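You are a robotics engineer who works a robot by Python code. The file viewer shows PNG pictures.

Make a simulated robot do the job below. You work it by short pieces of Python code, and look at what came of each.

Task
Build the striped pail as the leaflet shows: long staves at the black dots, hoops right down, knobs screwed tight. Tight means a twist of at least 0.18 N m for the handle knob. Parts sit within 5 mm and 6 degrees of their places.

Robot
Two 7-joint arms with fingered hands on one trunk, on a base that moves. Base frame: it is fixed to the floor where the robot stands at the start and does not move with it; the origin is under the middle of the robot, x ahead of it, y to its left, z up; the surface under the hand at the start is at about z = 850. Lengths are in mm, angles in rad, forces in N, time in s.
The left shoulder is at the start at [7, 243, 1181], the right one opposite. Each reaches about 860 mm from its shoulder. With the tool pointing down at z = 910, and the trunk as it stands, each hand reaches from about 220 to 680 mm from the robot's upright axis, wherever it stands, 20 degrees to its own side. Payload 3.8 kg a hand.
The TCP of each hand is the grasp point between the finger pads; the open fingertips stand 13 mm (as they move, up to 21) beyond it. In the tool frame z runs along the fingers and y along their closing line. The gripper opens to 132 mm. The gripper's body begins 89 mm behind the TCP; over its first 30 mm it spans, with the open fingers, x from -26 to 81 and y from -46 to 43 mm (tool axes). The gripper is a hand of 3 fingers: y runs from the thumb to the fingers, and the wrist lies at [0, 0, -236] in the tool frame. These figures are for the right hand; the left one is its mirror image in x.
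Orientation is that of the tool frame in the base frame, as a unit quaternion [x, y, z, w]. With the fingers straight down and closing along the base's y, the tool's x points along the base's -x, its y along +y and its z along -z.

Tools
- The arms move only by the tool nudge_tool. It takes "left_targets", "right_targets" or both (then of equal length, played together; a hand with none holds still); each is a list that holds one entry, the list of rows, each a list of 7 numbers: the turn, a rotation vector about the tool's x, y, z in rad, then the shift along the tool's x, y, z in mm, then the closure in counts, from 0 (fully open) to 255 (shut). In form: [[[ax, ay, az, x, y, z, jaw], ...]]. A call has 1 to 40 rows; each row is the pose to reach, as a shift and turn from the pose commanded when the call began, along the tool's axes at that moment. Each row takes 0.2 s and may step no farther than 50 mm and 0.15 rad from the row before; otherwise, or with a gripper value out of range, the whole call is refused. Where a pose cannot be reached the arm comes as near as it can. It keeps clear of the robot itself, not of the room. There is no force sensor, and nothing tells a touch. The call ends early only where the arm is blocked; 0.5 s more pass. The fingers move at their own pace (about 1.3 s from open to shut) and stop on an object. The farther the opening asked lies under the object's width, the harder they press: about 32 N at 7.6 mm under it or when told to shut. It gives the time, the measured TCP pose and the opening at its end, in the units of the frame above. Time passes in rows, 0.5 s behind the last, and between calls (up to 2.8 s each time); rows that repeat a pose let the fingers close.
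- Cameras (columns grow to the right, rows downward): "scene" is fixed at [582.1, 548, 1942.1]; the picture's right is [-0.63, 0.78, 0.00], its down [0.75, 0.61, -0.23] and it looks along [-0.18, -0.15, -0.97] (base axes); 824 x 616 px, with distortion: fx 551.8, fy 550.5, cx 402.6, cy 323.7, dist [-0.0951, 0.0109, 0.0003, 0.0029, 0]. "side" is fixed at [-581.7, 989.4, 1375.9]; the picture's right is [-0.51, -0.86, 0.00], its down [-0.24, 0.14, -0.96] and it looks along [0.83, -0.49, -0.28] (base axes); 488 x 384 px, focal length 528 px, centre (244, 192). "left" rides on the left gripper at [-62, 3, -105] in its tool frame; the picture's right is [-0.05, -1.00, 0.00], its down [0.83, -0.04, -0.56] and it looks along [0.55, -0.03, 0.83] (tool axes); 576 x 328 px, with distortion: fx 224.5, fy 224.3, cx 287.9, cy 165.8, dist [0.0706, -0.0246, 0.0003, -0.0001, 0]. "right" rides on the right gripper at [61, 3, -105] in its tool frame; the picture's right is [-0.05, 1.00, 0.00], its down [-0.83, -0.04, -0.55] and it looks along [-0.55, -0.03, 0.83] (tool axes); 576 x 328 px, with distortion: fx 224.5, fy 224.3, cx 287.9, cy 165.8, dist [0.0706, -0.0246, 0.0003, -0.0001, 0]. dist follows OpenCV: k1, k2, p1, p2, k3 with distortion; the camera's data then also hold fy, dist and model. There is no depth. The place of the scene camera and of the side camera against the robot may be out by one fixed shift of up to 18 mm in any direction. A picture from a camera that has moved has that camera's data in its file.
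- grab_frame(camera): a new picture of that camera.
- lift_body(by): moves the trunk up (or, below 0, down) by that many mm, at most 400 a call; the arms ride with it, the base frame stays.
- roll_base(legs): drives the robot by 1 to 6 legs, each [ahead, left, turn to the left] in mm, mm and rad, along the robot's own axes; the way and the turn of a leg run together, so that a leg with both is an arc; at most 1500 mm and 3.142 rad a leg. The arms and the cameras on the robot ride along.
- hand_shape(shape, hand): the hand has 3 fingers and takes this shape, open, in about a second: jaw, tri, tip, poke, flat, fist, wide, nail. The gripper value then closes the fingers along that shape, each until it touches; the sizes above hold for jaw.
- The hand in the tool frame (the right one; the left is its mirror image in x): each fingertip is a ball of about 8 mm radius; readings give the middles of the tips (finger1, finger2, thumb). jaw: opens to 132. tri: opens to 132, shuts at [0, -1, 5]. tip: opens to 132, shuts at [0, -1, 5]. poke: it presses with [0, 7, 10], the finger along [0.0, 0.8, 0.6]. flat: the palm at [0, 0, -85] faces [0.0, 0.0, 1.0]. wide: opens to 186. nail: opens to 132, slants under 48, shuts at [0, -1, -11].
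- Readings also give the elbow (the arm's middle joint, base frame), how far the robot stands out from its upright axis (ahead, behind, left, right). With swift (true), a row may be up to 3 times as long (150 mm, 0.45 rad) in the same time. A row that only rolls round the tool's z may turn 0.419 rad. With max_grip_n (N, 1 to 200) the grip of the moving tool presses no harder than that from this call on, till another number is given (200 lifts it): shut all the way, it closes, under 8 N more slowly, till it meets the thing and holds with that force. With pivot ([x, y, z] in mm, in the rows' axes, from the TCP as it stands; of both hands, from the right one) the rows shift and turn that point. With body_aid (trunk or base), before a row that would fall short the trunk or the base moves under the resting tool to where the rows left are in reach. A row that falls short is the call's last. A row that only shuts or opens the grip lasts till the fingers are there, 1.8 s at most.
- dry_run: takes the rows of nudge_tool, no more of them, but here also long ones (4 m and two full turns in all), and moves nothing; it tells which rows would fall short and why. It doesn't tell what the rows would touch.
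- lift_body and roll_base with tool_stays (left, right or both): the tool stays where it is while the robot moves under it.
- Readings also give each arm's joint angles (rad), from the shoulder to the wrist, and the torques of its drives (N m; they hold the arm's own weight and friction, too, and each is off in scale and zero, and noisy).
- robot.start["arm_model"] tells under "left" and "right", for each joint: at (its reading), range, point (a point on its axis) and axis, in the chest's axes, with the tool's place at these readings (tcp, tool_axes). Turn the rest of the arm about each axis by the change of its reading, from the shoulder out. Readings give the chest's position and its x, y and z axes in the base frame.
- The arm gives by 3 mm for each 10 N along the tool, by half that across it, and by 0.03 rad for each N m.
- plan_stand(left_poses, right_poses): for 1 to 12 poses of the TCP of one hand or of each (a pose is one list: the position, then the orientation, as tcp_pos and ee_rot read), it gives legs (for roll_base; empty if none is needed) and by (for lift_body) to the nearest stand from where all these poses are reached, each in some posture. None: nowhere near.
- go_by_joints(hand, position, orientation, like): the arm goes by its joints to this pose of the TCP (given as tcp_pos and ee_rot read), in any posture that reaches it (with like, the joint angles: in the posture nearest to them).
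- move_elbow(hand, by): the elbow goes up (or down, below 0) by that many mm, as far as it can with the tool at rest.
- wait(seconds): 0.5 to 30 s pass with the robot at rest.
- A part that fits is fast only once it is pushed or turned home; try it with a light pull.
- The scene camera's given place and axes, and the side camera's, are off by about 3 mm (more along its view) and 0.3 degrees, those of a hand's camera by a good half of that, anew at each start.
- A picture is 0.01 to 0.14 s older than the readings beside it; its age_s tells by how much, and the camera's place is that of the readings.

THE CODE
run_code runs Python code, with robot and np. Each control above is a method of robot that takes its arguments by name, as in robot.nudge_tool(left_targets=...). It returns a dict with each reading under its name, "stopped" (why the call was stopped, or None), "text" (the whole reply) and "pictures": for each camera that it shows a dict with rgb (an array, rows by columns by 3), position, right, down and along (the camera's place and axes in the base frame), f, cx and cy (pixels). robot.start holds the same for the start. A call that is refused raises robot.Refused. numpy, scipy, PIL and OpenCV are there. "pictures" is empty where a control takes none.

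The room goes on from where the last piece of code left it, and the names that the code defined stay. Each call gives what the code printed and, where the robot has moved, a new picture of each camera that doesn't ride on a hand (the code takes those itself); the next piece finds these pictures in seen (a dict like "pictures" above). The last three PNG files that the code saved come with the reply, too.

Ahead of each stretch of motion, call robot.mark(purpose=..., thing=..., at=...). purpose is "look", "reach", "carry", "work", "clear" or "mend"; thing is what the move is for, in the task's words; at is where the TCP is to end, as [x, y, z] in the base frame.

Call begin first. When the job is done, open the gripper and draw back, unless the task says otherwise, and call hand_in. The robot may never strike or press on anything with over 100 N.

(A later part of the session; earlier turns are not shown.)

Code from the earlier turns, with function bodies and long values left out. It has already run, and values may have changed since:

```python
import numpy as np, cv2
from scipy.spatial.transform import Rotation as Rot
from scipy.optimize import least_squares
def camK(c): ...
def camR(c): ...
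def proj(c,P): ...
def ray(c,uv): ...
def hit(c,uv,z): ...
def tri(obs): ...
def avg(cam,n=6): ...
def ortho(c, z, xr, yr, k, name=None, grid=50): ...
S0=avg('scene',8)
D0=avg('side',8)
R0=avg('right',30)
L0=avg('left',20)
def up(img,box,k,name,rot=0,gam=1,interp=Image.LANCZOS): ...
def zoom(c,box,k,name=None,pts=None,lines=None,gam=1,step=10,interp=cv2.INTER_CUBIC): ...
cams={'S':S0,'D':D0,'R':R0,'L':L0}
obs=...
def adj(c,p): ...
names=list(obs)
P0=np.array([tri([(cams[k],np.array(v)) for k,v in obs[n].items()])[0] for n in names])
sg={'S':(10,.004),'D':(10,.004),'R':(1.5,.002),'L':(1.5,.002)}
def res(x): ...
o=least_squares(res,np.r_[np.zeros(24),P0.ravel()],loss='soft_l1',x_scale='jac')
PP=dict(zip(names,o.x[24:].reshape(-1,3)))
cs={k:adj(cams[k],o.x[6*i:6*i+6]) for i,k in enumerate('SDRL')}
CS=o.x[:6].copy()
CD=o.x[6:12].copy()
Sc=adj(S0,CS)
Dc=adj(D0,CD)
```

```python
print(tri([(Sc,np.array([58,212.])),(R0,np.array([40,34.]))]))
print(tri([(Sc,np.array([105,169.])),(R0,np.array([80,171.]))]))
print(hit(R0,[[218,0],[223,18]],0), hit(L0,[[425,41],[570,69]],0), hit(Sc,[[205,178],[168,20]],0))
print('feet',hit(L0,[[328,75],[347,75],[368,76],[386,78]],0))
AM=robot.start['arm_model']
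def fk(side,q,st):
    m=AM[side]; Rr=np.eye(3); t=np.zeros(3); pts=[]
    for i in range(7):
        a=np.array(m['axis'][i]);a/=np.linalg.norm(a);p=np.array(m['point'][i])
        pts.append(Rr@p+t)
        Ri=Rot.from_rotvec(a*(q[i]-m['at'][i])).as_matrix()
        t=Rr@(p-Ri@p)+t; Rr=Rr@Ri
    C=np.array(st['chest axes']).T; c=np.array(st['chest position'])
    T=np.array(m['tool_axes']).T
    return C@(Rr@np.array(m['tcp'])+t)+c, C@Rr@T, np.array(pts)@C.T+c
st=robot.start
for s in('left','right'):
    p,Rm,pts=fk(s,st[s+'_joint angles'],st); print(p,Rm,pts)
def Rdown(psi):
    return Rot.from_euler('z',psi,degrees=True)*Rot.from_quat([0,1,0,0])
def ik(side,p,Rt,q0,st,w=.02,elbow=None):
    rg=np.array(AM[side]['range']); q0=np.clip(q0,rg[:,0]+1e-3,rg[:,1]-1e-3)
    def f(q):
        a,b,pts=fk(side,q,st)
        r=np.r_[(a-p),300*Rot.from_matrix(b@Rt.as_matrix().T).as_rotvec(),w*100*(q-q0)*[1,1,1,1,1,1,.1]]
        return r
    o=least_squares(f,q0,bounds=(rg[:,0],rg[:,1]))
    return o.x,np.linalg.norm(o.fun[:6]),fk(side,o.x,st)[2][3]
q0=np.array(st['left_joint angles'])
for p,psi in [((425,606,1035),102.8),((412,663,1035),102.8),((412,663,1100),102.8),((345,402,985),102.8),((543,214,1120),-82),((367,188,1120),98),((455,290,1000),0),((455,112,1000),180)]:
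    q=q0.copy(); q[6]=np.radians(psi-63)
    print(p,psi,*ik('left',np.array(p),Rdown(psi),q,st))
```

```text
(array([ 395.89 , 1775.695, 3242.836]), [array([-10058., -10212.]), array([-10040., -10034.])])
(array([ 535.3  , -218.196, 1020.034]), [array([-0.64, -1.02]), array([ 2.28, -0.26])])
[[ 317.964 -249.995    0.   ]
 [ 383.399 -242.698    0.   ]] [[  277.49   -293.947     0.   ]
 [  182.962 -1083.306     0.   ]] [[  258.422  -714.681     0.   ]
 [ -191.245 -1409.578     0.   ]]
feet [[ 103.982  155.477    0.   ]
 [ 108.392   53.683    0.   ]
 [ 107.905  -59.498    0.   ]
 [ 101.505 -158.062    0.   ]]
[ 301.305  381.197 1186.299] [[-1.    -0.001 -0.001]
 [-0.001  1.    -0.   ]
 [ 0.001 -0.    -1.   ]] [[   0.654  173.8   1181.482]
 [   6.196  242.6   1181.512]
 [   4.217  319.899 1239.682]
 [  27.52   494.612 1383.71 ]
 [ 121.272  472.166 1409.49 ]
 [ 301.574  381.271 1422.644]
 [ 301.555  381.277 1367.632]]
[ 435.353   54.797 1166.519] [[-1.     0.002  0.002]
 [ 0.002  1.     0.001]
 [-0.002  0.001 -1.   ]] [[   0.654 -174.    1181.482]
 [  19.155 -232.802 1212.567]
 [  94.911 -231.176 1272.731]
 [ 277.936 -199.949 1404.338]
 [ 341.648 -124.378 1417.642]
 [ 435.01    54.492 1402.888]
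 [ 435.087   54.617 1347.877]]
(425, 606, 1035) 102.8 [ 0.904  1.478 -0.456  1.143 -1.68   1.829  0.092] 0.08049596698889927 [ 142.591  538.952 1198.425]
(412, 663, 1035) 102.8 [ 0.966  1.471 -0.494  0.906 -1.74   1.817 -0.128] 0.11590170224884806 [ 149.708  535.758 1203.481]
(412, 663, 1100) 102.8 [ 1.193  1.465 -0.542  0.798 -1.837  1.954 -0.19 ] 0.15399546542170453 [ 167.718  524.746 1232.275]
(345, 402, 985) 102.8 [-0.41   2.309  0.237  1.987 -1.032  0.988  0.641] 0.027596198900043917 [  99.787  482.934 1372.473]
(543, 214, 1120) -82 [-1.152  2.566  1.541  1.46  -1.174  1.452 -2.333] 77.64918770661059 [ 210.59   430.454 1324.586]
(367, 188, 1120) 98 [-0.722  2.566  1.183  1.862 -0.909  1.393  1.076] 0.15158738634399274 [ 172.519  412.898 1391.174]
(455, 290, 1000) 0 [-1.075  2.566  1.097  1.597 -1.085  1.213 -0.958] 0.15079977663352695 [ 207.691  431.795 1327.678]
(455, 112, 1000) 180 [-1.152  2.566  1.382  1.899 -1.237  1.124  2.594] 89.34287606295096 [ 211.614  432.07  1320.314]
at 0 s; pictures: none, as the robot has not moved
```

```python
u=np.array([np.cos(np.radians(12.6)),np.sin(np.radians(12.6)),0]); v=np.array([-u[1],u[0],0]); ez=np.array([0,0,1.])
UV=lambda p:np.round([np.dot(p,u),np.dot(p,v),p[2]],1)
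for n in PP: print(n,UV(PP[n]))
# ladle bowl on bench, in scene and left cam
print(tri([(Sc,np.array([700,213.])),(L0,np.array([197,212.]))]))
for z in (450,):
    print([UV(p) for p in hit(Sc,[[560,340],[600,240],[655,105],[585,258]],z)])
    print([UV(p) for p in hit(L0,[[205,90],[235,160],[275,300],[243,150]],z)])
zoom(L0,(0,0,576,328),2.6,'a.png',step=20)
zoom(Dc,(0,0,488,384),3,'b.png',step=20,gam=.7)
print(robot.dry_run(left_targets=[[[0,0,-1.79,-120,225,100,150]]])['text'])
```

```text
dotA [419.6 102.1 891.4]
dotB [555.7  91.7 891.7]
matNR [ 369.7 -282.9  853.4]
matNL [373.1 605.4 864.5]
p7a [409.9 120.3 895.8]
p7b [406.9  88.8 889.7]
F1o+ [419.4 339.1 999.6]
F1o- [419.1 298.  998.4]
F2o+ [ 419.5  398.7 1000.4]
F2o- [419.6 359.6 999.5]
F2i+ [428.4 397.  999.5]
F2i- [ 428.3  360.5 1000. ]
F5o+ [ 420.6  578.  1001. ]
K1 [ 493.2 -101.9  874.2]
K2 [624.7 -99.5 874.5]
studA [ 543.7  558.3 1078. ]
studB [ 543.9  498.9 1076.5]
LAo+ [ 540.4  577.8 1053.4]
LAo- [ 540.   538.6 1051.7]
LBo+ [ 539.6  518.8 1052.4]
LBo- [ 539.3  479.  1051.1]
(array([-497.385,  801.49 ,  460.532]), [array([-0.02,  0.73]), array([0.25, 0.33])])
[array([225.6, 659.8, 450. ]), array([-100.1,  652.3,  450. ]), array([-611.9,  648.2,  450. ]), array([-28.6, 633.2, 450. ])]
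[array([262.9, 631.7, 450. ]), array([-44.4, 615.1, 450. ]), array([-1248.8,   676.3,   450. ]), array([ -1.1, 566.4, 450. ])]
every row is in reach
left fingertips at the last pose, as now bent (base frame): [[348.0, 602.0, 1081.0], [353.0, 578.0, 1081.0], [496.0, 622.0, 1082.0]]
at 0 s; pictures: scene, side, a.png, b.png
```

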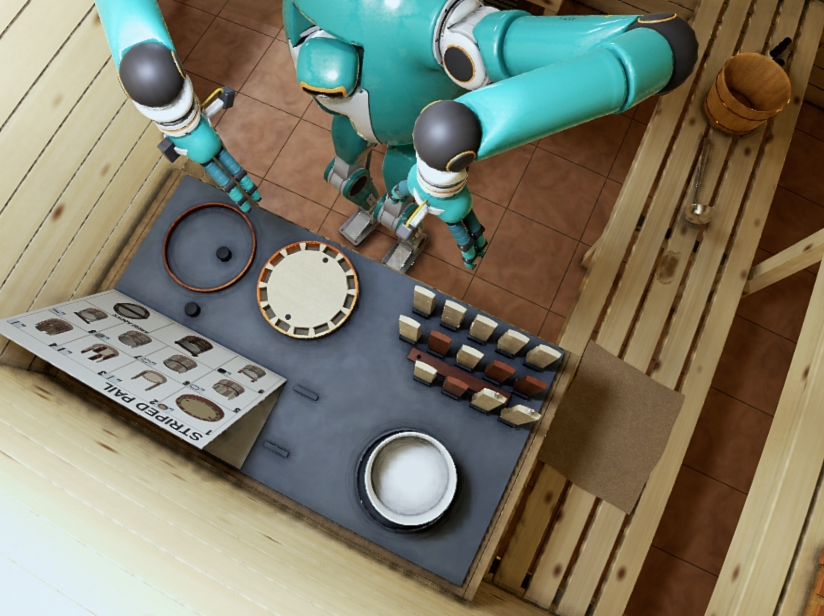

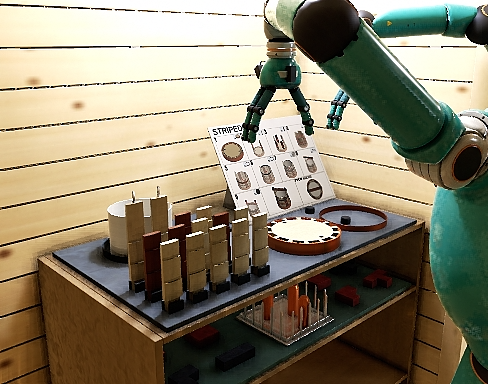

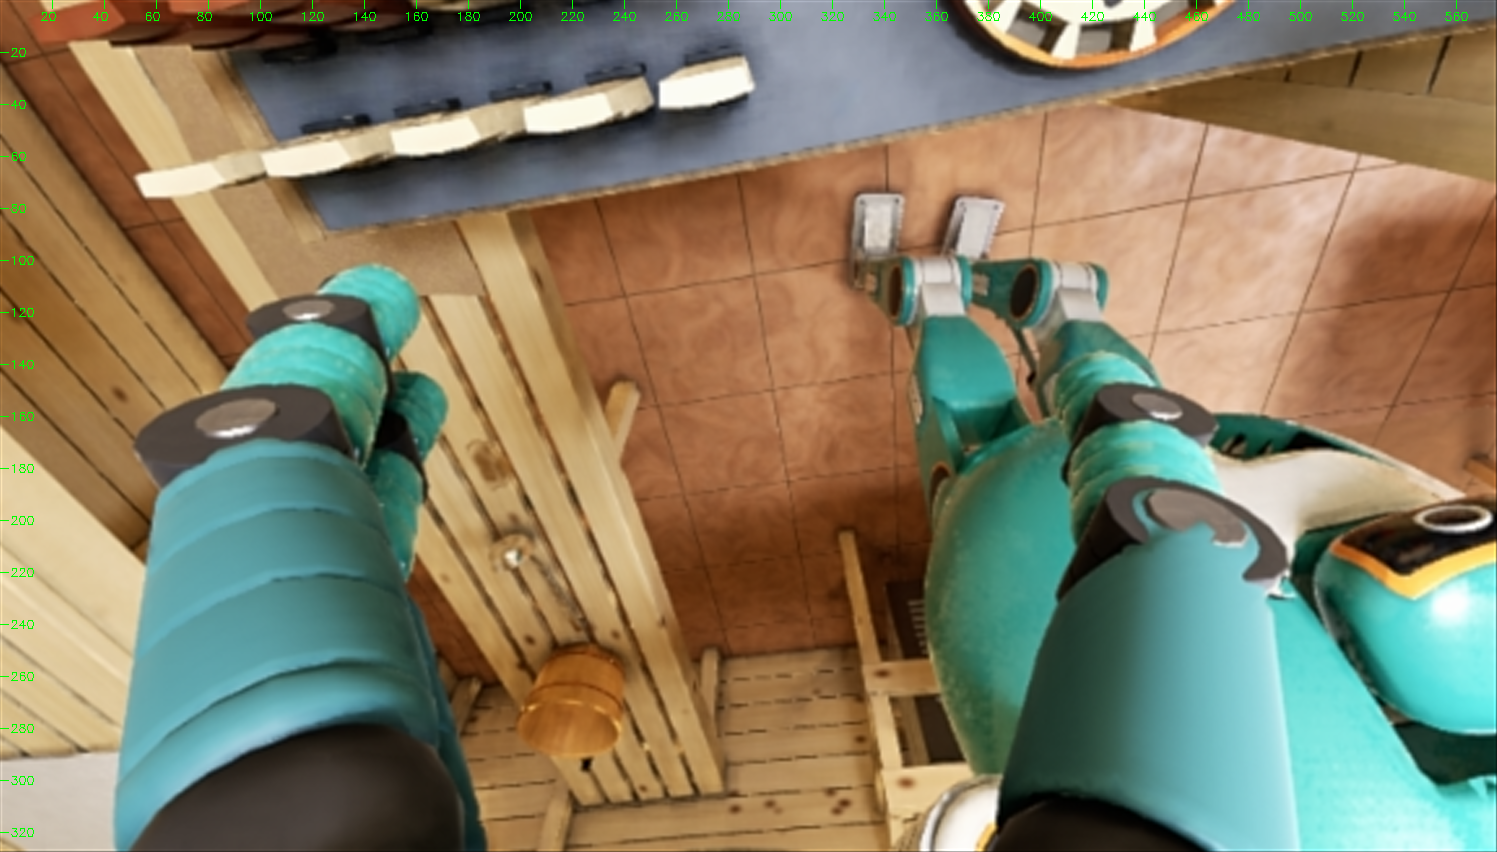

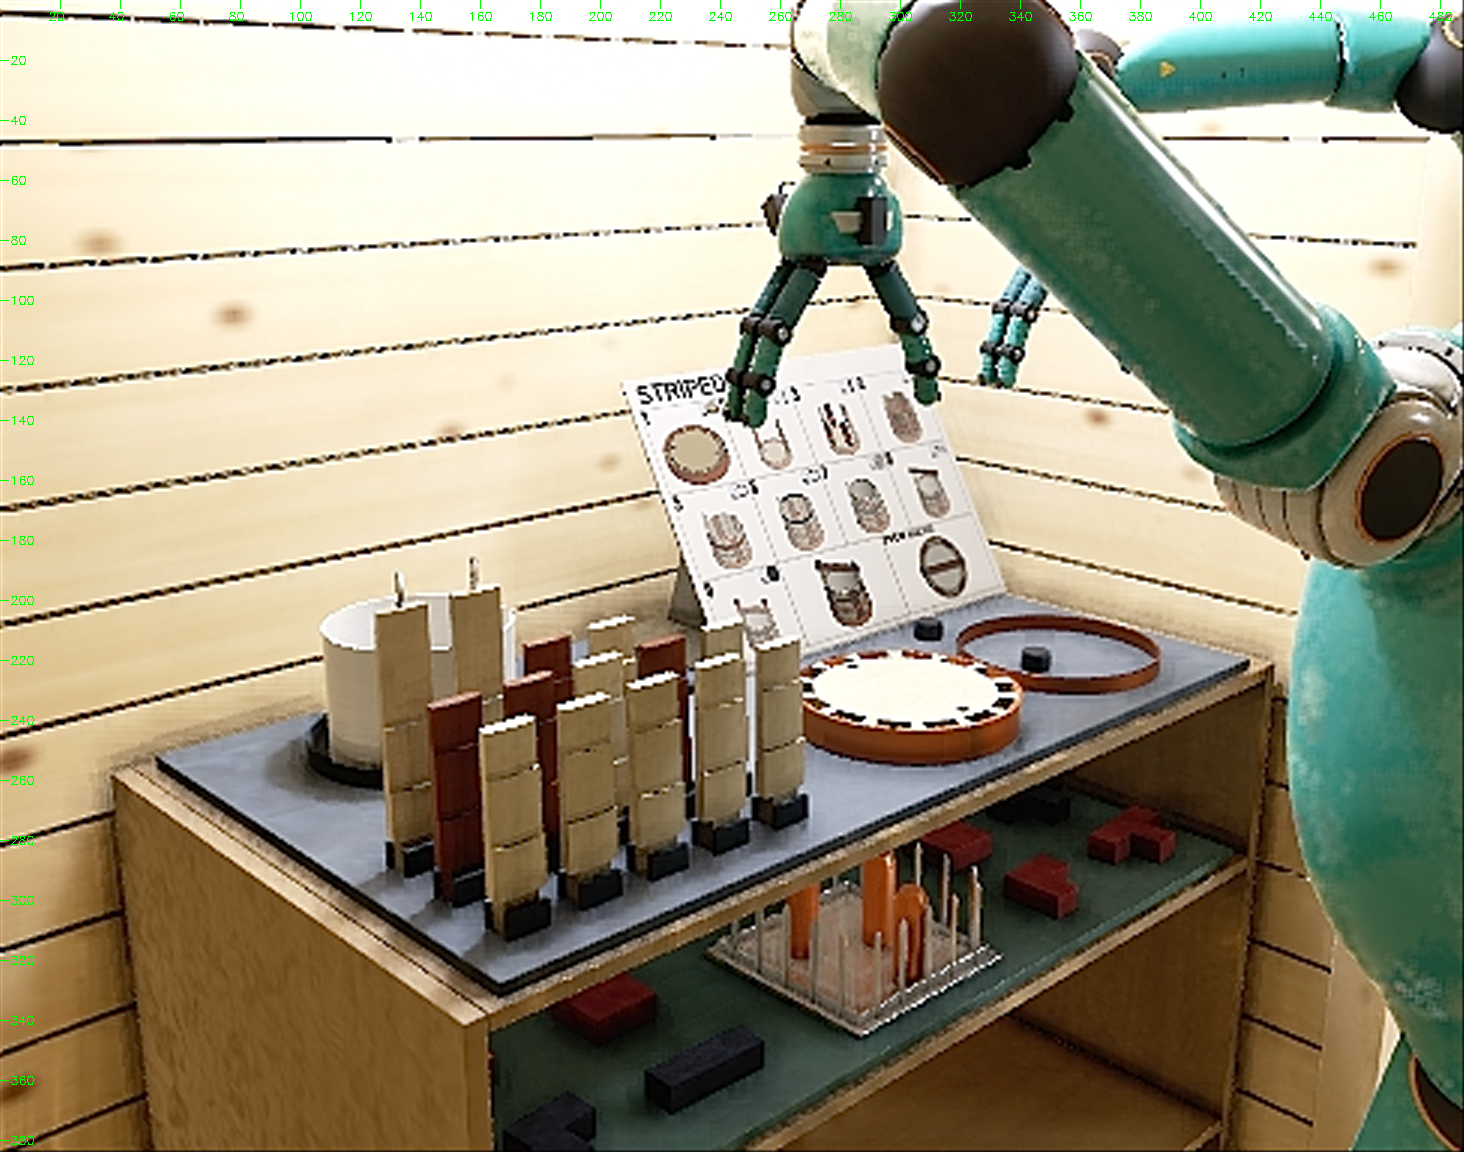

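```python
TH=12.6
W=lambda U,V,z: U*u+V*v+z*ez
cmd={s:[np.array(st[s+'_tcp_pos'],float),Rdown(0)] for s in('left','right')}
def rows_from(side,poses,base=None):
    p0,R0_=base or cmd[side]
    return [list(map(float,np.r_[(R0_.inv()*Rr).as_rotvec(),R0_.inv().apply(np.array(p)-p0),j])) for p,Rr,j in poses]
def emu(p,psi,stand):
    Us,Vs,h=stand; q=Rot.from_euler('z',-h,degrees=True).apply(np.array(p)-W(Us,Vs,0)); return q,psi-h
def drypath(side,wps,stand=None,psi0=0):
    poses=[]; pp=cmd[side][0]; ps=psi0
    for p,psi in wps:
        if stand: p,psi=emu(p,psi,stand)
        n=int(np.ceil(max(abs(psi-ps)/60,1)))
        for i in range(1,n+1):
            poses.append((pp+(np.array(p)-pp)*i/n,Rdown(ps+(psi-ps)*i/n),150))
        pp=np.array(p);ps=psi
    r=robot.dry_run(**{side+'_targets':[rows_from(side,poses)]})
    return len(poses),r['text'].split('\n')[:-1]
BC=np.array([454.8,201,891.]); TH0=8.2
def pocket(k,z,r=89): 
    a=np.radians(TH0+k*360/14); return np.array([BC[0]+r*np.cos(a),BC[1]+r*np.sin(a),z])
for stand in [(0,0,0),(60,130,12.6)]:
    print(stand)
    for k in range(14):
        psi=TH0+k*360/14-90
        if psi>230: psi-=360
        print(k,round(psi),drypath('left',[(W(484,498,1030),102.6),(W(484,498,985),102.6),(W(484,498,1140),102.6),(pocket(k,1140),psi),(pocket(k,990),psi)],stand))
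```

```text
(0, 0, 0)
0 -82 (9, ['every row is in reach'])
1 -56 (8, ['every row is in reach'])
2 -30 (8, ['every row is in reach'])
3 -5 (7, ['every row is in reach'])
4 21 (7, ['every row is in reach'])
5 47 (6, ['every row is in reach'])
6 72 (6, ['every row is in reach'])
7 98 (6, ['every row is in reach'])
8 124 (6, ['left hand would fall short: row 5, 6 (row 5: joint 2 at its end (1 is at the shoulder); short by 36.0 mm and 0.035 rad; another posture of the arm reaches the last pose; with body_aid the robot looks for a place from which the rows are in reach)'])
9 150 (6, ['left hand would fall short: row 5, 6 (row 5: joint 2 at its end (1 is at the shoulder); short by 82.0 mm and 0.14 rad; the last pose is in reach with the trunk moved by -50.0 mm; with body_aid the robot looks for a place from which the rows are in reach)'])
10 175 (7, ['left hand would fall short: row 6, 7 (row 6: joint 2 at its end (1 is at the shoulder); short by 120.0 mm and 0.314 rad; the last pose is in reach with the trunk moved by -50.0 mm; with body_aid the robot looks for a place from which the rows are in reach)'])
11 201 (7, ['left hand would fall short: row 6, 7 (row 6: joint 2 at its end (1 is at the shoulder); short by 146.0 mm and 3.211 rad; the last pose is in reach with the trunk moved by -250.0 mm; with body_aid the robot looks for a place from which the rows are in reach)'])
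12 227 (8, ['left hand would fall short: row 6, 7, 8 (row 6: joint 1, 7 at its end (1 is at the shoulder); short by 29.0 mm and 1.03 rad; another posture of the arm reaches the last pose; with body_aid the robot looks for a place from which the rows are in reach)'])
13 -108 (9, ['every row is in reach'])
(60, 130, 12.6)
0 -82 (9, ['left hand would fall short: row 6, 7, 8, 9 (row 6: joint 2 at its end (1 is at the shoulder); short by 96.0 mm and 0.733 rad; the last pose is in reach with the trunk moved by -200.0 mm; with body_aid the robot looks for a place from which the rows are in reach)'])
1 -56 (8, ['left hand would fall short: row 5, 6, 7, 8 (row 5: joint 1, 2 at its end (1 is at the shoulder); short by 14.0 mm and 0.105 rad; the last pose is in reach with the trunk moved by -250.0 mm; with body_aid the robot looks for a place from which the rows are in reach)'])
2 -30 (8, ['left hand would fall short: row 6, 7, 8 (row 6: joint 2 at its end (1 is at the shoulder); short by 112.0 mm and 0.768 rad; the last pose is in reach with the trunk moved by -250.0 mm; with body_aid the robot looks for a place from which the rows are in reach)'])
3 -5 (7, ['left hand would fall short: row 5, 6, 7 (row 5: joint 2 at its end (1 is at the shoulder); short by 31.0 mm and 0.192 rad; the last pose is in reach with the trunk moved by -200.0 mm; with body_aid the robot looks for a place from which the rows are in reach)'])
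4 21 (7, ['left hand would fall short: row 5, 6, 7 (row 5: joint 2 at its end (1 is at the shoulder); short by 11.0 mm and 0.052 rad; the last pose is in reach with the trunk moved by -150.0 mm; with body_aid the robot looks for a place from which the rows are in reach)'])
5 47 (6, ['left hand would fall short: row 5, 6 (row 5: joint 2 at its end (1 is at the shoulder); short by 166.0 mm and 0.489 rad; another posture of the arm reaches the last pose; with body_aid the robot looks for a place from which the rows are in reach)'])
6 72 (6, ['left hand would fall short: row 5, 6 (row 5: joint 2 at its end (1 is at the shoulder); short by 187.0 mm and 0.262 rad; another posture of the arm reaches the last pose; with body_aid the robot looks for a place from which the rows are in reach)'])
7 98 (6, ['left hand would fall short: row 5, 6 (row 5: joint 2 at its end (1 is at the shoulder); short by 224.0 mm and 0.052 rad; another posture of the arm reaches the last pose; with body_aid the robot looks for a place from which the rows are in reach)'])
8 124 (6, ['left hand would fall short: row 5, 6 (row 5: joint 2 at its end (1 is at the shoulder); short by 268.0 mm and 0.227 rad; another posture of the arm reaches the last pose; with body_aid the robot looks for a place from which the rows are in reach)'])
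9 150 (6, ['left hand would fall short: row 5, 6 (row 5: joint 2 at its end (1 is at the shoulder); short by 308.0 mm and 0.524 rad; another posture of the arm reaches the last pose; with body_aid the robot looks for a place from which the rows are in reach)'])
10 175 (7, ['left hand would fall short: row 5, 6, 7 (row 5: joint 2 at its end (1 is at the shoulder); short by 96.0 mm and 0.244 rad; the last pose is in reach with the trunk moved by -300.0 mm; with body_aid the robot looks for a place from which the rows are in reach)'])
11 201 (7, ['left hand would fall short: row 5, 6, 7 (row 5: joint 2 at its end (1 is at the shoulder); short by 110.0 mm and 0.367 rad; the last pose is in reach with the trunk moved by -300.0 mm; with body_aid the robot looks for a place from which the rows are in reach)'])
12 227 (8, ['left hand would fall short: row 5, 6, 7, 8 (row 5: joint 2 at its end (1 is at the shoulder); short by 35.0 mm and 0.157 rad; the last pose is in reach with the trunk moved by -300.0 mm; with body_aid the robot looks for a place from which the rows are in reach)'])
13 -108 (9, ['left hand would fall short: row 6, 7, 8, 9 (row 6: joint 2 at its end (1 is at the shoulder); short by 109.0 mm and 0.873 rad; the last pose is in reach with the trunk moved by -200.0 mm; with body_aid the robot looks for a place from which the rows are in reach)'])
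at 0 s; pictures: scene, side
```

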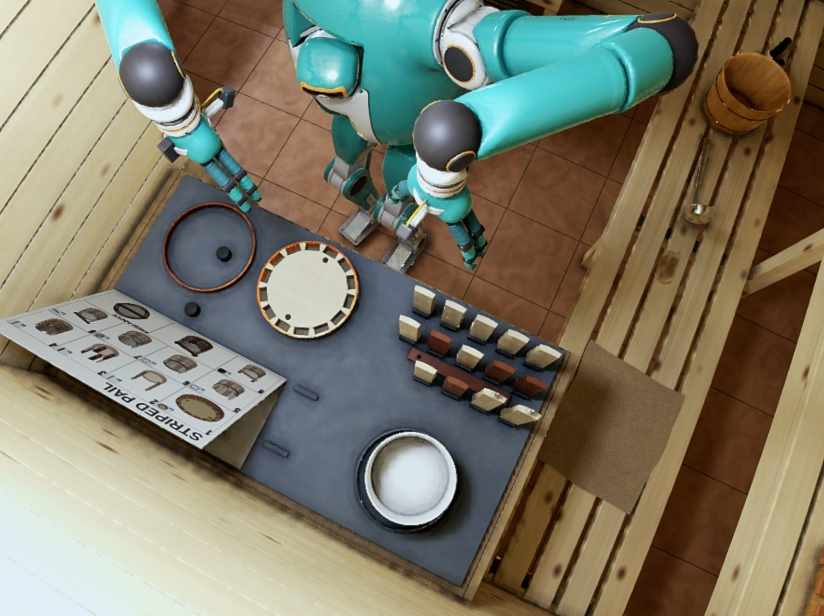

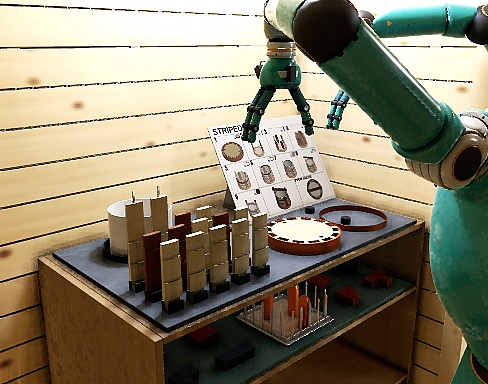

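```python
def stand_state(stand,st=st):
    Us,Vs,h=stand; Rz=Rot.from_euler('z',h,degrees=True)
    return {'chest position':Rz.apply(robot.start['chest position'])+W(Us,Vs,0),'chest axes':Rz.apply(np.array(robot.start['chest axes']))}
def ikm(side,p,Rt,q0,stt):
    # maximise margins to limits (joint 7 free)
    rg=np.array(AM[side]['range']).copy(); rg[6]=[-20,20]; mid=rg.mean(1); half=(rg[:,1]-rg[:,0])/2
    q0=np.clip(q0,rg[:,0]+1e-2,rg[:,1]-1e-2)
    def f(q):
        a,b,pts=fk(side,q,stt)
        return np.r_[(a-p),300*Rot.from_matrix(b@Rt.as_matrix().T).as_rotvec(),1.0*((q-mid)/half)**4]
    o=least_squares(f,q0,bounds=(rg[:,0],rg[:,1]),max_nfev=60)
    return o.x,np.linalg.norm(o.fun[:6]),fk(side,o.x,stt)[2][3]
qn=np.array([2.0,.8,-1.6,1.3,-.9,1.5,0])
for stand in [(0,0,0),(40,80,12.6),(70,140,12.6),(70,140,0)]:
    stt=stand_state(stand); print(stand)
    for nm,p,psi in [('LA',W(545,558,1040),102.6),('LAup',W(545,500,1130),102.6),('F5',W(424,558,985),102.6),('F5up',W(424,500,1150),102.6),('F1',W(424,318,985),102.6)]+[('k%d'%k,pocket(k,z),TH0+k*360/14-90) for k in(0,3,7,10,12) for z in (1150,990)]:
        q=qn.copy(); q[6]=np.radians(psi-60)
        q,e,el=ikm('left',p,Rdown(psi),q,stt); print('  ',nm,round(psi),q.round(2),round(e,1),el.round())
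```

```text
(0, 0, 0)
   LA 103 [ 1.59  1.61 -1.63  0.93 -1.22  1.54 -0.16] 0.0 [ 144.  528. 1275.]
   LAup 103 [ 1.96  1.61 -1.8   1.02 -1.24  1.71 -0.  ] 0.0 [ 143.  514. 1316.]
   F5 103 [ 0.86  2.03 -1.14  1.55 -1.13  1.24 -0.03] 0.0 [  21.  542. 1306.]
   F5up 103 [ 1.09  2.03 -0.81  1.54 -1.18  1.77  0.16] 0.0 [  17.  537. 1317.]
   F1 103 [ 1.36  1.79 -1.3   2.09 -1.38  1.36  0.82] 0.0 [  87.  544. 1278.]
   k0 -82 [ 2.13  0.94 -1.8   1.16 -1.    1.59 -2.43] 0.0 [ 279.  353. 1364.]
   k0 -82 [ 1.79  0.95 -1.65  1.35 -1.26  1.37 -2.29] 0.0 [ 302.  384. 1276.]
   k3 -5 [ 2.16  1.3  -1.77  1.58 -1.07  1.6  -1.01] 0.0 [ 209.  447. 1364.]
   k3 -5 [ 1.73  1.3  -1.6   1.75 -1.33  1.36 -0.89] 0.0 [ 231.  471. 1282.]
   k7 98 [ 2.22  1.29 -1.64  1.98 -1.    1.54  1.22] 0.0 [ 204.  439. 1380.]
   k7 98 [ 1.81  1.24 -1.59  2.15 -1.37  1.32  1.38] 0.0 [ 245.  453. 1296.]
   k10 175 [ 2.22  0.95 -1.7   1.59 -0.98  1.51  2.49] 0.0 [ 265.  350. 1388.]
   k10 175 [ 1.86  0.92 -1.63  1.75 -1.3   1.32  2.65] 0.0 [ 305.  366. 1294.]
   k12 227 [ 2.17  0.85 -1.77  1.25 -0.98  1.56  3.14] 0.0 [ 285.  325. 1374.]
   k12 227 [ 1.84  0.85 -1.65  1.44 -1.26  1.35  3.28] 0.0 [ 315.  351. 1282.]
(40, 80, 12.6)
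   LA 103 [ 1.75  1.4  -1.68  1.21 -1.23  1.5   0.13] 0.0 [ 116.  608. 1289.]
   LAup 103 [ 2.04  1.34 -1.81  1.23 -1.14  1.62  0.24] 0.0 [ 126.  585. 1338.]
   F5 103 [ 1.39  1.76 -1.39  1.79 -1.34  1.37  0.32] 0.0 [  -2.  638. 1274.]
   F5up 103 [ 2.12  1.71 -1.7   1.74 -1.17  1.73  0.45] 0.0 [  14.  619. 1329.]
   F1 103 [ 1.74  1.35 -1.57  2.1  -1.38  1.33  1.07] 0.0 [ 131.  602. 1287.]
   k0 -82 [ 2.19  0.46 -1.77  0.86 -0.9   1.6  -2.45] 0.0 [ 278.  349. 1358.]
   k0 -82 [ 1.9   0.47 -1.66  1.09 -1.19  1.38 -2.28] 0.0 [ 303.  386. 1272.]
   k3 -5 [ 2.21  0.87 -1.72  1.45 -0.97  1.52 -0.94] 0.0 [ 221.  466. 1385.]
   k3 -5 [ 1.87  0.85 -1.64  1.62 -1.28  1.33 -0.78] 0.0 [ 253.  494. 1290.]
   k7 98 [ 2.27  0.83 -1.56  1.79 -0.94  1.46  1.27] 0.0 [ 218.  447. 1403.]
   k7 98 [ 1.94  0.74 -1.6   1.95 -1.31  1.27  1.46] 0.0 [ 267.  458. 1309.]
   k10 175 [ 2.29  0.48 -1.64  1.29 -0.9   1.5   2.46] 0.0 [ 259.  345. 1390.]
   k10 175 [ 1.98  0.43 -1.62  1.47 -1.22  1.3   2.63] 0.0 [ 301.  364. 1296.]
   k12 227 [ 2.24  0.36 -1.74  0.89 -0.87  1.58  3.08] 0.0 [ 276.  312. 1363.]
   k12 227 [ 1.95  0.36 -1.65  1.12 -1.17  1.36  3.25] 0.0 [ 308.  345. 1276.]
(70, 140, 12.6)
   LA 103 [ 1.78  1.46 -1.65  1.51 -1.25  1.47  0.37] 0.0 [ 112.  679. 1297.]
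   LAup 103 [ 2.08  1.38 -1.77  1.49 -1.13  1.6   0.46] 0.0 [ 128.  653. 1345.]
   F5 103 [ 1.37  1.79 -1.33  2.03 -1.37  1.36  0.54] 0.0 [   6.  702. 1278.]
   F5up 103 [ 2.14  1.71 -1.65  1.95 -1.11  1.71  0.67] 0.0 [  29.  683. 1333.]
   F1 103 [ 1.8   1.22 -1.58  2.19 -1.39  1.31  1.3 ] 0.0 [ 183.  644. 1294.]
   k0 -82 [ 2.23  0.35 -1.75  0.85 -0.87  1.59 -2.34] 0.0 [ 294.  378. 1360.]
   k0 -82 [ 1.94  0.36 -1.65  1.09 -1.17  1.37 -2.17] 0.0 [ 324.  412. 1274.]
   k3 -5 [ 2.24  0.77 -1.67  1.49 -0.95  1.5  -0.79] 0.0 [ 249.  500. 1391.]
   k3 -5 [ 1.91  0.73 -1.63  1.65 -1.27  1.31 -0.63] 0.0 [ 288.  523. 1296.]
   k7 98 [ 2.29  0.67 -1.51  1.74 -0.93  1.44  1.4 ] 0.0 [ 252.  464. 1407.]
   k7 98 [ 2.    0.57 -1.58  1.9  -1.29  1.25  1.59] 0.0 [ 303.  468. 1313.]
   k10 175 [ 2.32  0.33 -1.6   1.19 -0.88  1.51  2.53] 0.0 [ 278.  358. 1387.]
   k10 175 [ 2.03  0.27 -1.6   1.37 -1.19  1.3   2.7 ] 0.0 [ 320.  374. 1295.]
   k12 227 [ 2.28  0.21 -1.71  0.8  -0.84  1.6   3.15] 0.0 [ 290.  330. 1358.]
   k12 227 [ 1.99  0.21 -1.64  1.04 -1.15  1.37  3.33] 0.0 [ 324.  361. 1274.]
(70, 140, 0)
   LA 103 [ 1.51  1.84 -1.4   1.71 -1.29  1.5   0.42] 0.0 [ 113.  695. 1289.]
   LAup 103 [ 2.01  1.75 -1.66  1.7  -1.21  1.7   0.57] 0.0 [ 137.  681. 1318.]
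   F5 103 [ 1.08  2.18 -1.24  2.18 -1.27  1.17  0.48] 0.0 [  16.  681. 1329.]
   F5up 103 [ 1.02  2.16 -0.6   2.07 -0.98  1.66  0.62] 0.1 [  24.  674. 1344.]
   F1 103 [ 1.67  1.52 -1.49  2.39 -1.42  1.34  1.42] 0.0 [ 211.  663. 1284.]
   k0 -82 [ 2.2   0.7  -1.74  1.21 -0.94  1.54 -2.13] 0.0 [ 333.  426. 1378.]
   k0 -82 [ 1.88  0.69 -1.65  1.4  -1.24  1.34 -1.97] 0.0 [ 368.  449. 1284.]
   k3 -5 [ 2.22  1.06 -1.68  1.72 -0.99  1.51 -0.63] 0.0 [ 286.  532. 1387.]
   k3 -5 [ 1.85  1.02 -1.62  1.88 -1.33  1.31 -0.47] 0.0 [ 327.  547. 1295.]
   k7 98 [ 2.27  0.89 -1.52  1.92 -0.94  1.45  1.57] 0.0 [ 300.  479. 1405.]
   k7 98 [ 1.95  0.79 -1.59  2.08 -1.34  1.26  1.77] 0.0 [ 353.  475. 1312.]
   k10 175 [ 2.28  0.59 -1.62  1.43 -0.92  1.48  2.71] 0.0 [ 324.  385. 1395.]
   k10 175 [ 1.97  0.53 -1.62  1.6  -1.24  1.29  2.89] 0.0 [ 370.  392. 1300.]
   k12 227 [ 2.24  0.54 -1.71  1.16 -0.91  1.53  3.37] 0.0 [ 334.  375. 1380.]
   k12 227 [ 1.93  0.52 -1.64  1.35 -1.21  1.33  3.53] 0.0 [ 374.  394. 1286.]
at 0 s; pictures: none, as the robot has not moved
```

```python
def show(r,sides=('left','right')):
    print('t',r['clock'],'stopped',r['stopped'],'base',r['robot x, y, heading'],'chest',r['chest position'])
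    for s in sides:
        Rr=Rot.from_quat(r[s+'_ee_rot'])
        e=(Rr*cmd[s][1].inv()).as_rotvec()
        print(s,'UV',UV(np.array(r[s+'_tcp_pos'])),'err',(np.array(r[s+'_tcp_pos'])-cmd[s][0]).round(1),'rot',np.degrees(e).round(2),'open',r[s+'_opening'],'elbow',UV(np.array(r[s+'_elbow'])),'q',r[s+'_joint angles'])
robot.mark(purpose='reach',thing='long stave',at=[float(a) for a in W(545,499,1130)])
tgt=W(45,100,0)
r=robot.roll_base(legs=[[float(tgt[0]),float(tgt[1]),float(np.radians(15))]])
print(r['text'])
st=r
```

```text
clock: 2.0
left_tcp_pos: [199.5, 559.1, 1186.2]
left_ee_rot: [-0.132, 0.991, 0.0, 0.0]
left_opening: 131.8
left_shape: jaw
left_fingertips: [[-11.6, 73.8, 5.3], [12.7, 73.3, 5.2], [0.0, -75.1, 3.9]]
left_joint angles: [0.272, 2.222, 0.19, 1.915, -0.845, 1.637, -1.103]
left_joint torques: [5.59, 9.68, 4.11, -3.75, -0.1, -0.09, -0.11]
left_elbow: [-95.0, 596.3, 1381.4]
right_tcp_pos: [413.6, 280.6, 1165.4]
right_ee_rot: [-0.132, 0.991, 0.0, 0.001]
right_opening: 131.8
right_shape: jaw
right_fingertips: [[11.4, 74.4, 5.7], [-12.9, 74.2, 5.6], [-0.1, -75.0, 4.1]]
right_joint angles: [2.344, 0.496, -1.731, 1.234, -0.815, 1.496, 2.662]
right_joint torques: [15.63, 6.66, 4.98, -4.33, 0.05, 0.02, 0.17]
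right_elbow: [327.5, -9.4, 1406.3]
trunk travel left (down, up): [-482.0, 0.0]
robot x, y, heading: [8.4, 109.5, 0.262]
stands out: [485.0, 280.0, 574.0, 298.0]
chest position: [-10.2, 107.5, 1184.7]
chest axes: [[0.9577, 0.2612, -0.121], [-0.2632, 0.9647, -0.0004], [0.1166, 0.0322, 0.9927]]
at 2 s; pictures: scene, side
```

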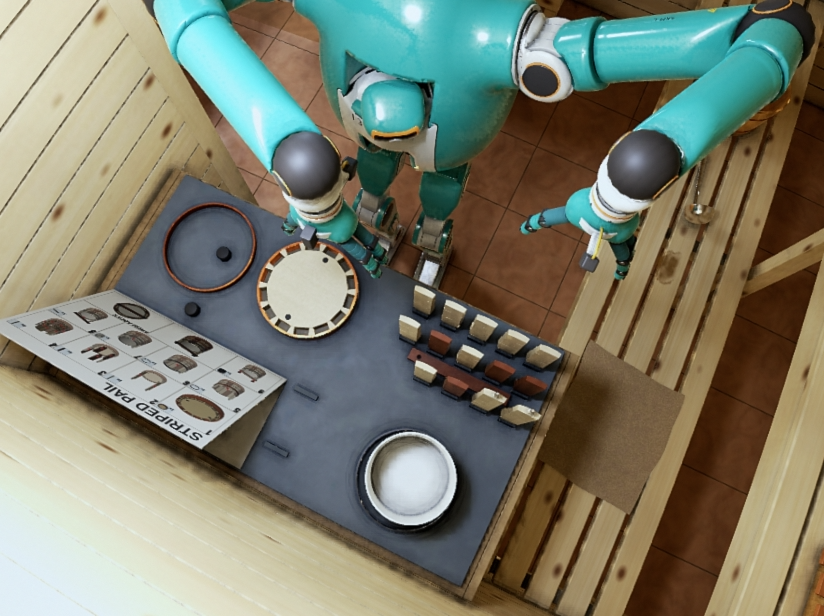

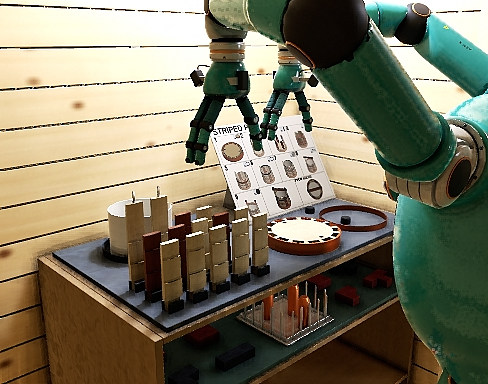

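```python
R1=avg('right',16);L1=avg('left',12)
zoom(R1,(0,0,576,328),2.6,'a.png',step=20)
zoom(L1,(0,0,576,328),2.6,'b.png',step=20)
for s in ('left','right'):
    p,Rm,pts=fk(s,st[s+'_joint angles'],st); print(s,p,st[s+'_tcp_pos'])
    Rr=Rot.from_quat(st[s+'_ee_rot'])
    c=(L1 if s=='left' else R1)
    print(Rr.inv().apply(c['position']-st[s+'_tcp_pos']), Rr.inv().apply(camR(c)))
for s,c in(('left',L0),('right',R0)):
    Rr=Rot.from_quat(robot.start[s+'_ee_rot']);print(Rr.inv().apply(c['position']-robot.start[s+'_tcp_pos']), Rr.inv().apply(camR(c)))
q=qn.copy(); q[6]=.4
qt,e,el=ikm('left',W(545,499,1135),Rdown(102.6),q,st); print(qt,e,el)
q0=np.array(st['left_joint angles'])
for t in np.linspace(0,1,11):
    p,Rm,pts=fk('left',q0+(qt-q0)*t,st); print(UV(p),Rm[:,2].round(2),UV(pts[3]))
```

```text
left [ 198.646  559.685 1186.914] [199.5, 559.1, 1186.2]
[ -61.81     3.648 -105.6  ] [[-0.053 -0.999 -0.002]
 [ 0.831 -0.043 -0.555]
 [ 0.554 -0.031  0.832]]
right [ 413.877  280.076 1167.252] [413.6, 280.6, 1165.4]
[  62.338    2.015 -105.124] [[-0.052  0.999 -0.001]
 [-0.831 -0.044 -0.555]
 [-0.554 -0.028  0.832]]
[ -61.707    3.577 -105.5  ] [[-0.051 -0.999  0.   ]
 [ 0.831 -0.042 -0.555]
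 [ 0.554 -0.028  0.832]]
[  61.402    3.777 -103.023] [[-0.051  0.999  0.   ]
 [-0.832 -0.042 -0.554]
 [-0.553 -0.028  0.833]]
[ 2.054  1.209 -1.815  1.171 -1.098  1.615  0.262] 0.0018850839993977528 [ 125.331  592.058 1344.881]
[ 316.   502.9 1186.9] [-0. -0. -1.] [  37.2  603.5 1384.3]
[ 329.2  531.6 1182.2] [ 0.08 -0.1  -0.99] [  31.4  624.5 1355.6]
[ 345.8  551.8 1169. ] [ 0.13 -0.18 -0.97] [  37.1  641.2 1326.3]
[ 366.7  561.6 1150.4] [ 0.16 -0.26 -0.95] [  53.6  652.4 1299.7]
[ 391.7  560.9 1130. ] [ 0.17 -0.33 -0.93] [  79.1  657.4 1278.8]
[ 419.1  551.4 1111.2] [ 0.15 -0.36 -0.92] [ 111.   655.5 1266. ]
[ 447.2  536.2 1097. ] [ 0.11 -0.37 -0.92] [ 146.   646.6 1262.8]
[ 474.3  519.6 1089.8] [ 0.07 -0.34 -0.94] [ 180.8  631.  1269.8]
[ 499.9  505.8 1091.8] [ 0.03 -0.27 -0.96] [ 211.9  609.1 1286.8]
[ 523.6  498.3 1105.8] [ 0.   -0.15 -0.99] [ 236.3  581.9 1312.4]
[ 545.  499. 1135.] [ 0.  0. -1.] [ 251.5  550.5 1344.9]
at 2 s; pictures: a.png, b.png
```

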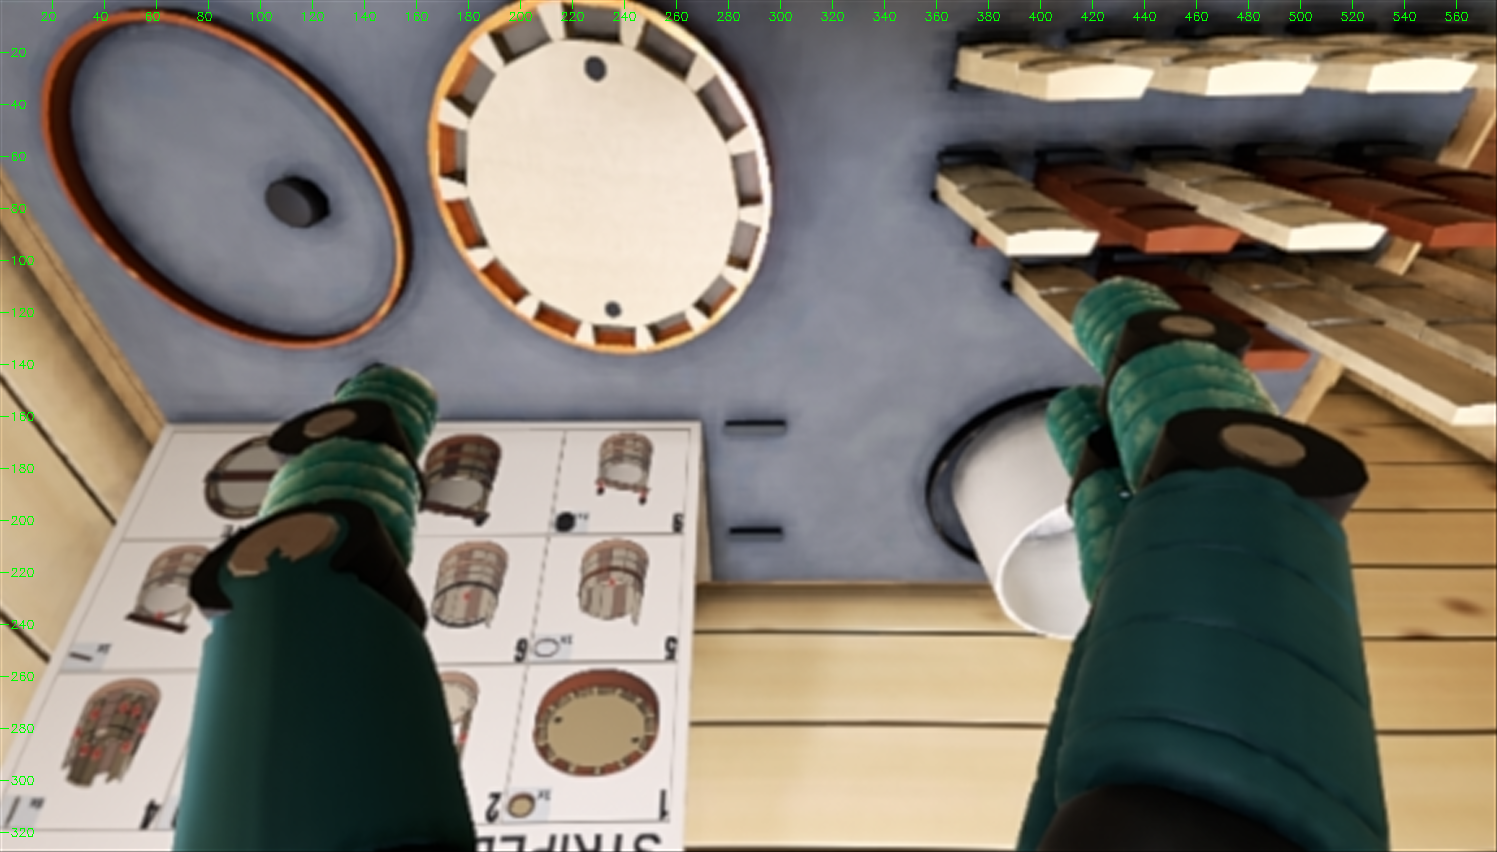

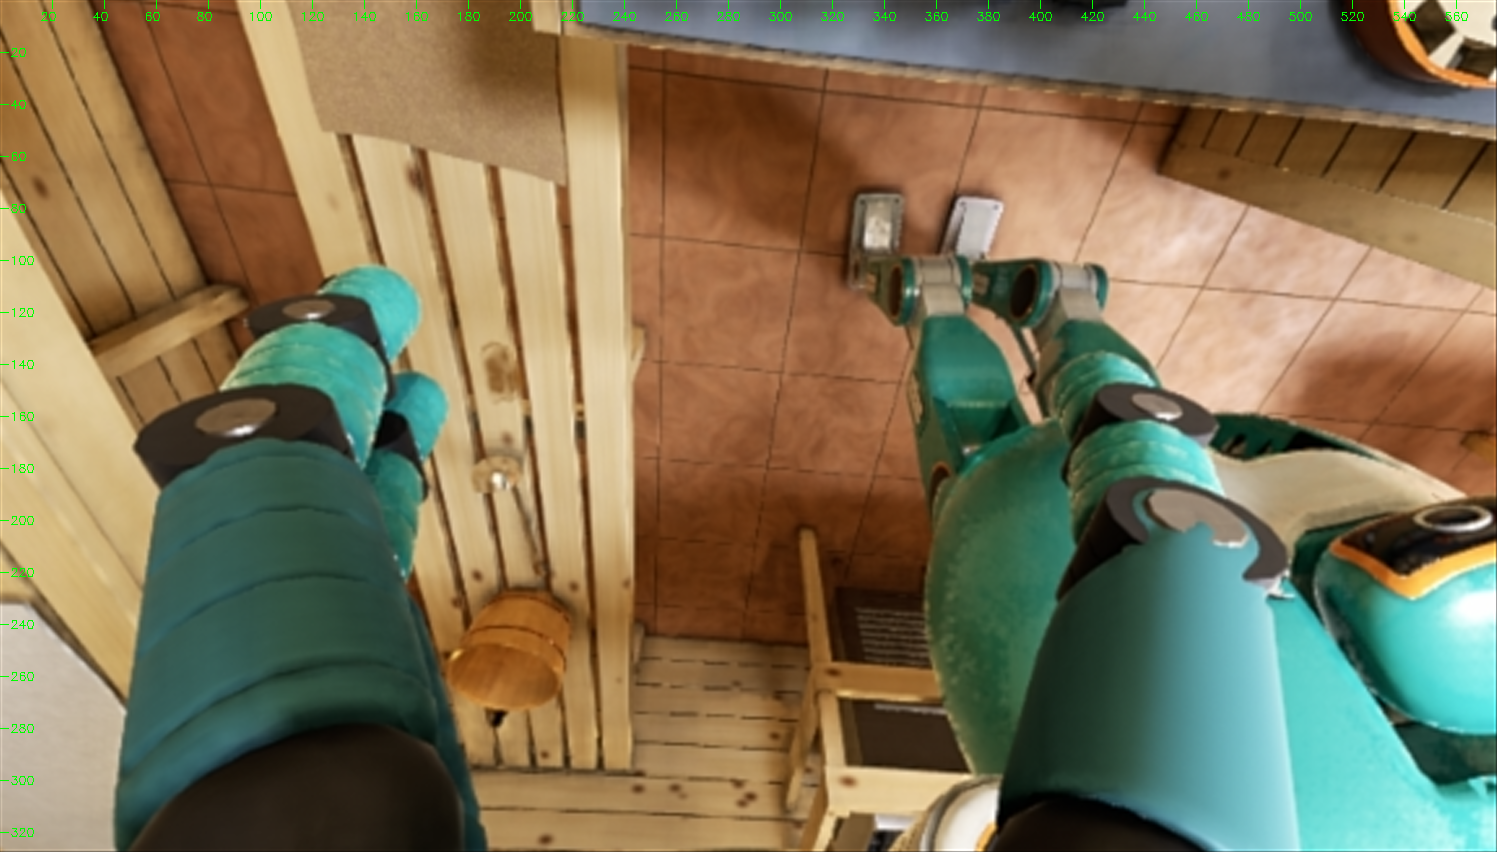

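```python
# pose vector: x,y,z,psi(deg),tiltx,tilty(deg, world rotvec),jaw
def PR(w): return Rot.from_rotvec(np.radians([w[4],w[5],0]))*Rdown(w[3])
cur={}
for s in('left','right'):
    c=L1 if s=='left' else R1
    p=(np.array(st[s+'_tcp_pos'])+fk(s,st[s+'_joint angles'],st)[0])/2
    cur[s]=np.r_[p,15.15,0,0,0]
def sync():
    for s in cur: cmd[s]=[cur[s][:3].copy(),PR(cur[s])]
sync()
def wp(p,psi,jaw,tilt=(0,0),r=0,v=45): return dict(w=np.r_[p,psi,tilt,jaw].astype(float),r=r,v=v)
def plan(side,wps,n=None,wmax=8.0,acc=.4):
    pts=[cur[side]]+[w['w'] for w in wps]; rs=[0]+[w['r'] for w in wps]; vs=[w['v'] for w in wps]
    D=[pts[0]];Vv=[vs[0]]
    for i in range(1,len(pts)):
        a,b=pts[i-1],pts[i]
        if i<len(pts)-1 and rs[i]>0:
            c=pts[i+1]; l1=max(np.linalg.norm((b-a)[:3]),1e-6); l2=max(np.linalg.norm((c-b)[:3]),1e-6)
            f1=min(rs[i]/l1,1. if rs[i-1]==0 else .5); f2=min(rs[i]/l2,1. if rs[i+1]==0 else .5)
            A=b+(a-b)*f1; C=b+(c-b)*f2; s0=D[-1]
            for t in np.linspace(0,1,60)[1:]: D.append(s0+(A-s0)*t);Vv.append(vs[i-1])
            for t in np.linspace(0,1,60)[1:]: D.append((1-t)**2*A+2*t*(1-t)*b+t*t*C);Vv.append(vs[i-1]*(1-t)+vs[i]*t)
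        else:
            s0=D[-1]
            for t in np.linspace(0,1,80)[1:]: D.append(s0+(b-s0)*t);Vv.append(vs[i-1])
    D=np.array(D);Vv=np.array(Vv[1:]); d=np.diff(D,axis=0)
    ds=np.maximum.reduce([np.linalg.norm(d[:,:3],axis=1)/Vv,np.linalg.norm(d[:,3:6],axis=1)/wmax,np.abs(d[:,6])/45])+1e-9
    S=np.r_[0,np.cumsum(ds)]; T=S[-1]
    ta=min(1/acc,np.sqrt(T/acc)); vm=acc*ta; Tt=T/vm+ta
    N=max(int(np.ceil(Tt)),1); N=max(N,n or 0)
    t=np.arange(1,N+1)/N*Tt
    s=np.where(t<ta,.5*acc*t*t,np.where(t>Tt-ta,T-.5*acc*(Tt-t)**2,.5*acc*ta*ta+vm*(t-ta)))
    out=np.stack([np.interp(s,S,D[:,j]) for j in range(7)],1); out[-1]=pts[-1]
    return out
LOG=[]
def torows(side,tr): return rows_from(side,[(w[:3],PR(w),float(np.clip(w[6],0,255))) for w in tr])
def play(left=None,right=None,dry=False,quiet=False,**kw):
    global st
    trs={s:t for s,t in(('left',left),('right',right)) if t is not None}
    N=max(len(t) for t in trs.values())
    trs={s:np.r_[t,np.repeat(t[-1:],N-len(t),0)] for s,t in trs.items()}
    if dry:
        idx=np.unique(np.round(np.linspace(0,N-1,min(N,40))).astype(int))
        return robot.dry_run(**{s+'_targets':[torows(s,t[idx])] for s,t in trs.items()})['text']
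    for i in range(0,N,40):
        r=robot.nudge_tool(**{s+'_targets':[torows(s,t[i:i+40])] for s,t in trs.items()},**kw)
        for s,t in trs.items(): cur[s]=t[min(i+39,N-1)].copy()
        sync(); st=r; LOG.append((r['clock'],{s:cur[s].copy() for s in cur},{k:x for k,x in r.items() if k!='pictures'}))
        if r['stopped']: print('STOPPED',r['text']); break
    if not quiet: print(N,'rows'); show(r,tuple(trs))
    return r
def mark(p,t,at): robot.mark(purpose=p,thing=t,at=[float(a) for a in at[:3]])
tr=plan('right',[wp(W(600,-120,1065),132.6,0)])
print(play(right=tr,dry=True))
mark('reach','copper hoop',tr[-1])
r=play(right=tr); print(r['text']); print(r['pictures'].keys())
```

```text
every row is in reach
right fingertips at the last pose, as now bent (base frame): [[566.0, -46.0, 1060.0], [550.0, -28.0, 1060.0], [667.0, 64.0, 1061.0]]
18 rows
t 6.1 stopped None base [8.5, 109.7, 0.262] chest [-9.5, 106.9, 1182.5]
right UV [ 601.6 -122.  1064.2] err [ 2.  -1.6 -0.8] rot [-0.16  0.2  -0.14] open 131.8 elbow [ 340.9 -271.2 1297.6] q [1.868, 1.007, -1.595, 1.216, -1.22, 1.548, 0.091]
clock: 6.1
left_tcp_pos: [199.5, 558.9, 1186.4]
left_ee_rot: [-0.133, 0.991, 0.0, 0.0]
left_opening: 131.8
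left_shape: jaw
left_fingertips: [[-11.6, 73.8, 5.3], [12.7, 73.3, 5.2], [0.0, -75.1, 3.9]]
left_joint angles: [0.284, 2.218, 0.188, 1.916, -0.846, 1.642, -1.1]
left_joint torques: [6.24, 9.36, 4.01, -3.6, -0.18, -0.01, -0.05]
left_elbow: [-95.1, 597.2, 1379.7]
right_tcp_pos: [613.7, 12.2, 1064.2]
right_ee_rot: [0.915, -0.403, -0.001, 0.002]
right_opening: 131.8
right_shape: jaw
right_fingertips: [[11.4, 74.4, 5.7], [-12.9, 74.2, 5.6], [-0.1, -75.0, 4.1]]
right_joint angles: [1.868, 1.007, -1.595, 1.216, -1.22, 1.548, 0.091]
right_joint torques: [18.39, 4.58, 6.94, -2.21, 0.03, 0.0, 0.15]
right_elbow: [391.8, -190.3, 1297.6]
right joints allow a turn about the tool's z of: [2.967, -3.142]
trunk travel left (down, up): [-482.0, 0.0]
robot x, y, heading: [8.5, 109.7, 0.262]
stands out: [638.0, 280.0, 575.0, 467.0]
chest position: [-9.5, 106.9, 1182.5]
chest axes: [[0.9572, 0.2613, -0.1249], [-0.2633, 0.9647, 0.0], [0.1205, 0.0329, 0.9922]]
dict_keys([])
at 6 s; pictures: scene, side
```

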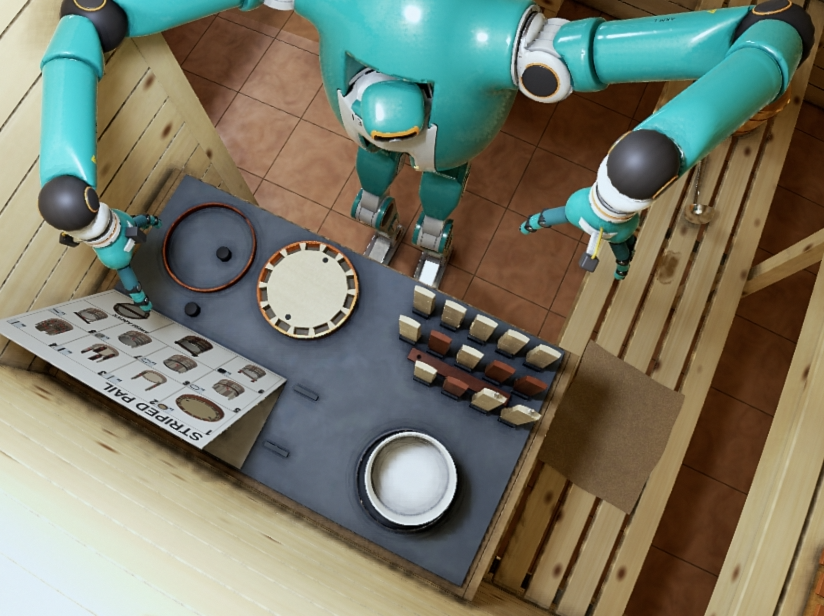

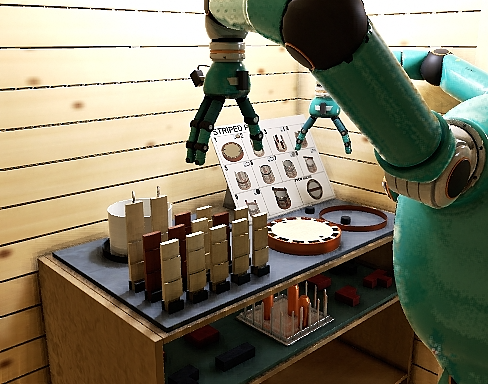

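```python
print([UV(p) for p in hit(L1,[[446,67],[457,42]],0)])
S1=adj(avg('scene',3),CS); R2=avg('right',16)
print([UV(p) for p in hit(S1,[[256,198],[215,178]],0)])
print(UV(tri([(S1,np.array([105,169.])),(R0,np.array([80,171.]))])[0]))
zoom(S1,(0,0,300,240),5,'a.png',step=20,pts=[st['right_elbow']],lines=[[W(U,V,z) for U in(200,700)] for V in(-330,) for z in (857,1300)]+[[W(200,-330,0),W(200,-330,1300)]])
zoom(R2,(0,0,576,328),2.6,'b.png',step=20)
D1=adj(avg('side',3),CD)
zoom(D1,(300,0,488,150),7,'c.png',step=20,pts=[st['right_elbow']])
```

```text
[array([ 217.6, -337.1,    0. ]), array([ 330.5, -333.5,    0. ])]
[array([  83.6, -524.7,    0. ]), array([  79.2, -717.2,    0. ])]
[ 474.8 -329.7 1020. ]
at 6 s; pictures: a.png, b.png, c.png
```

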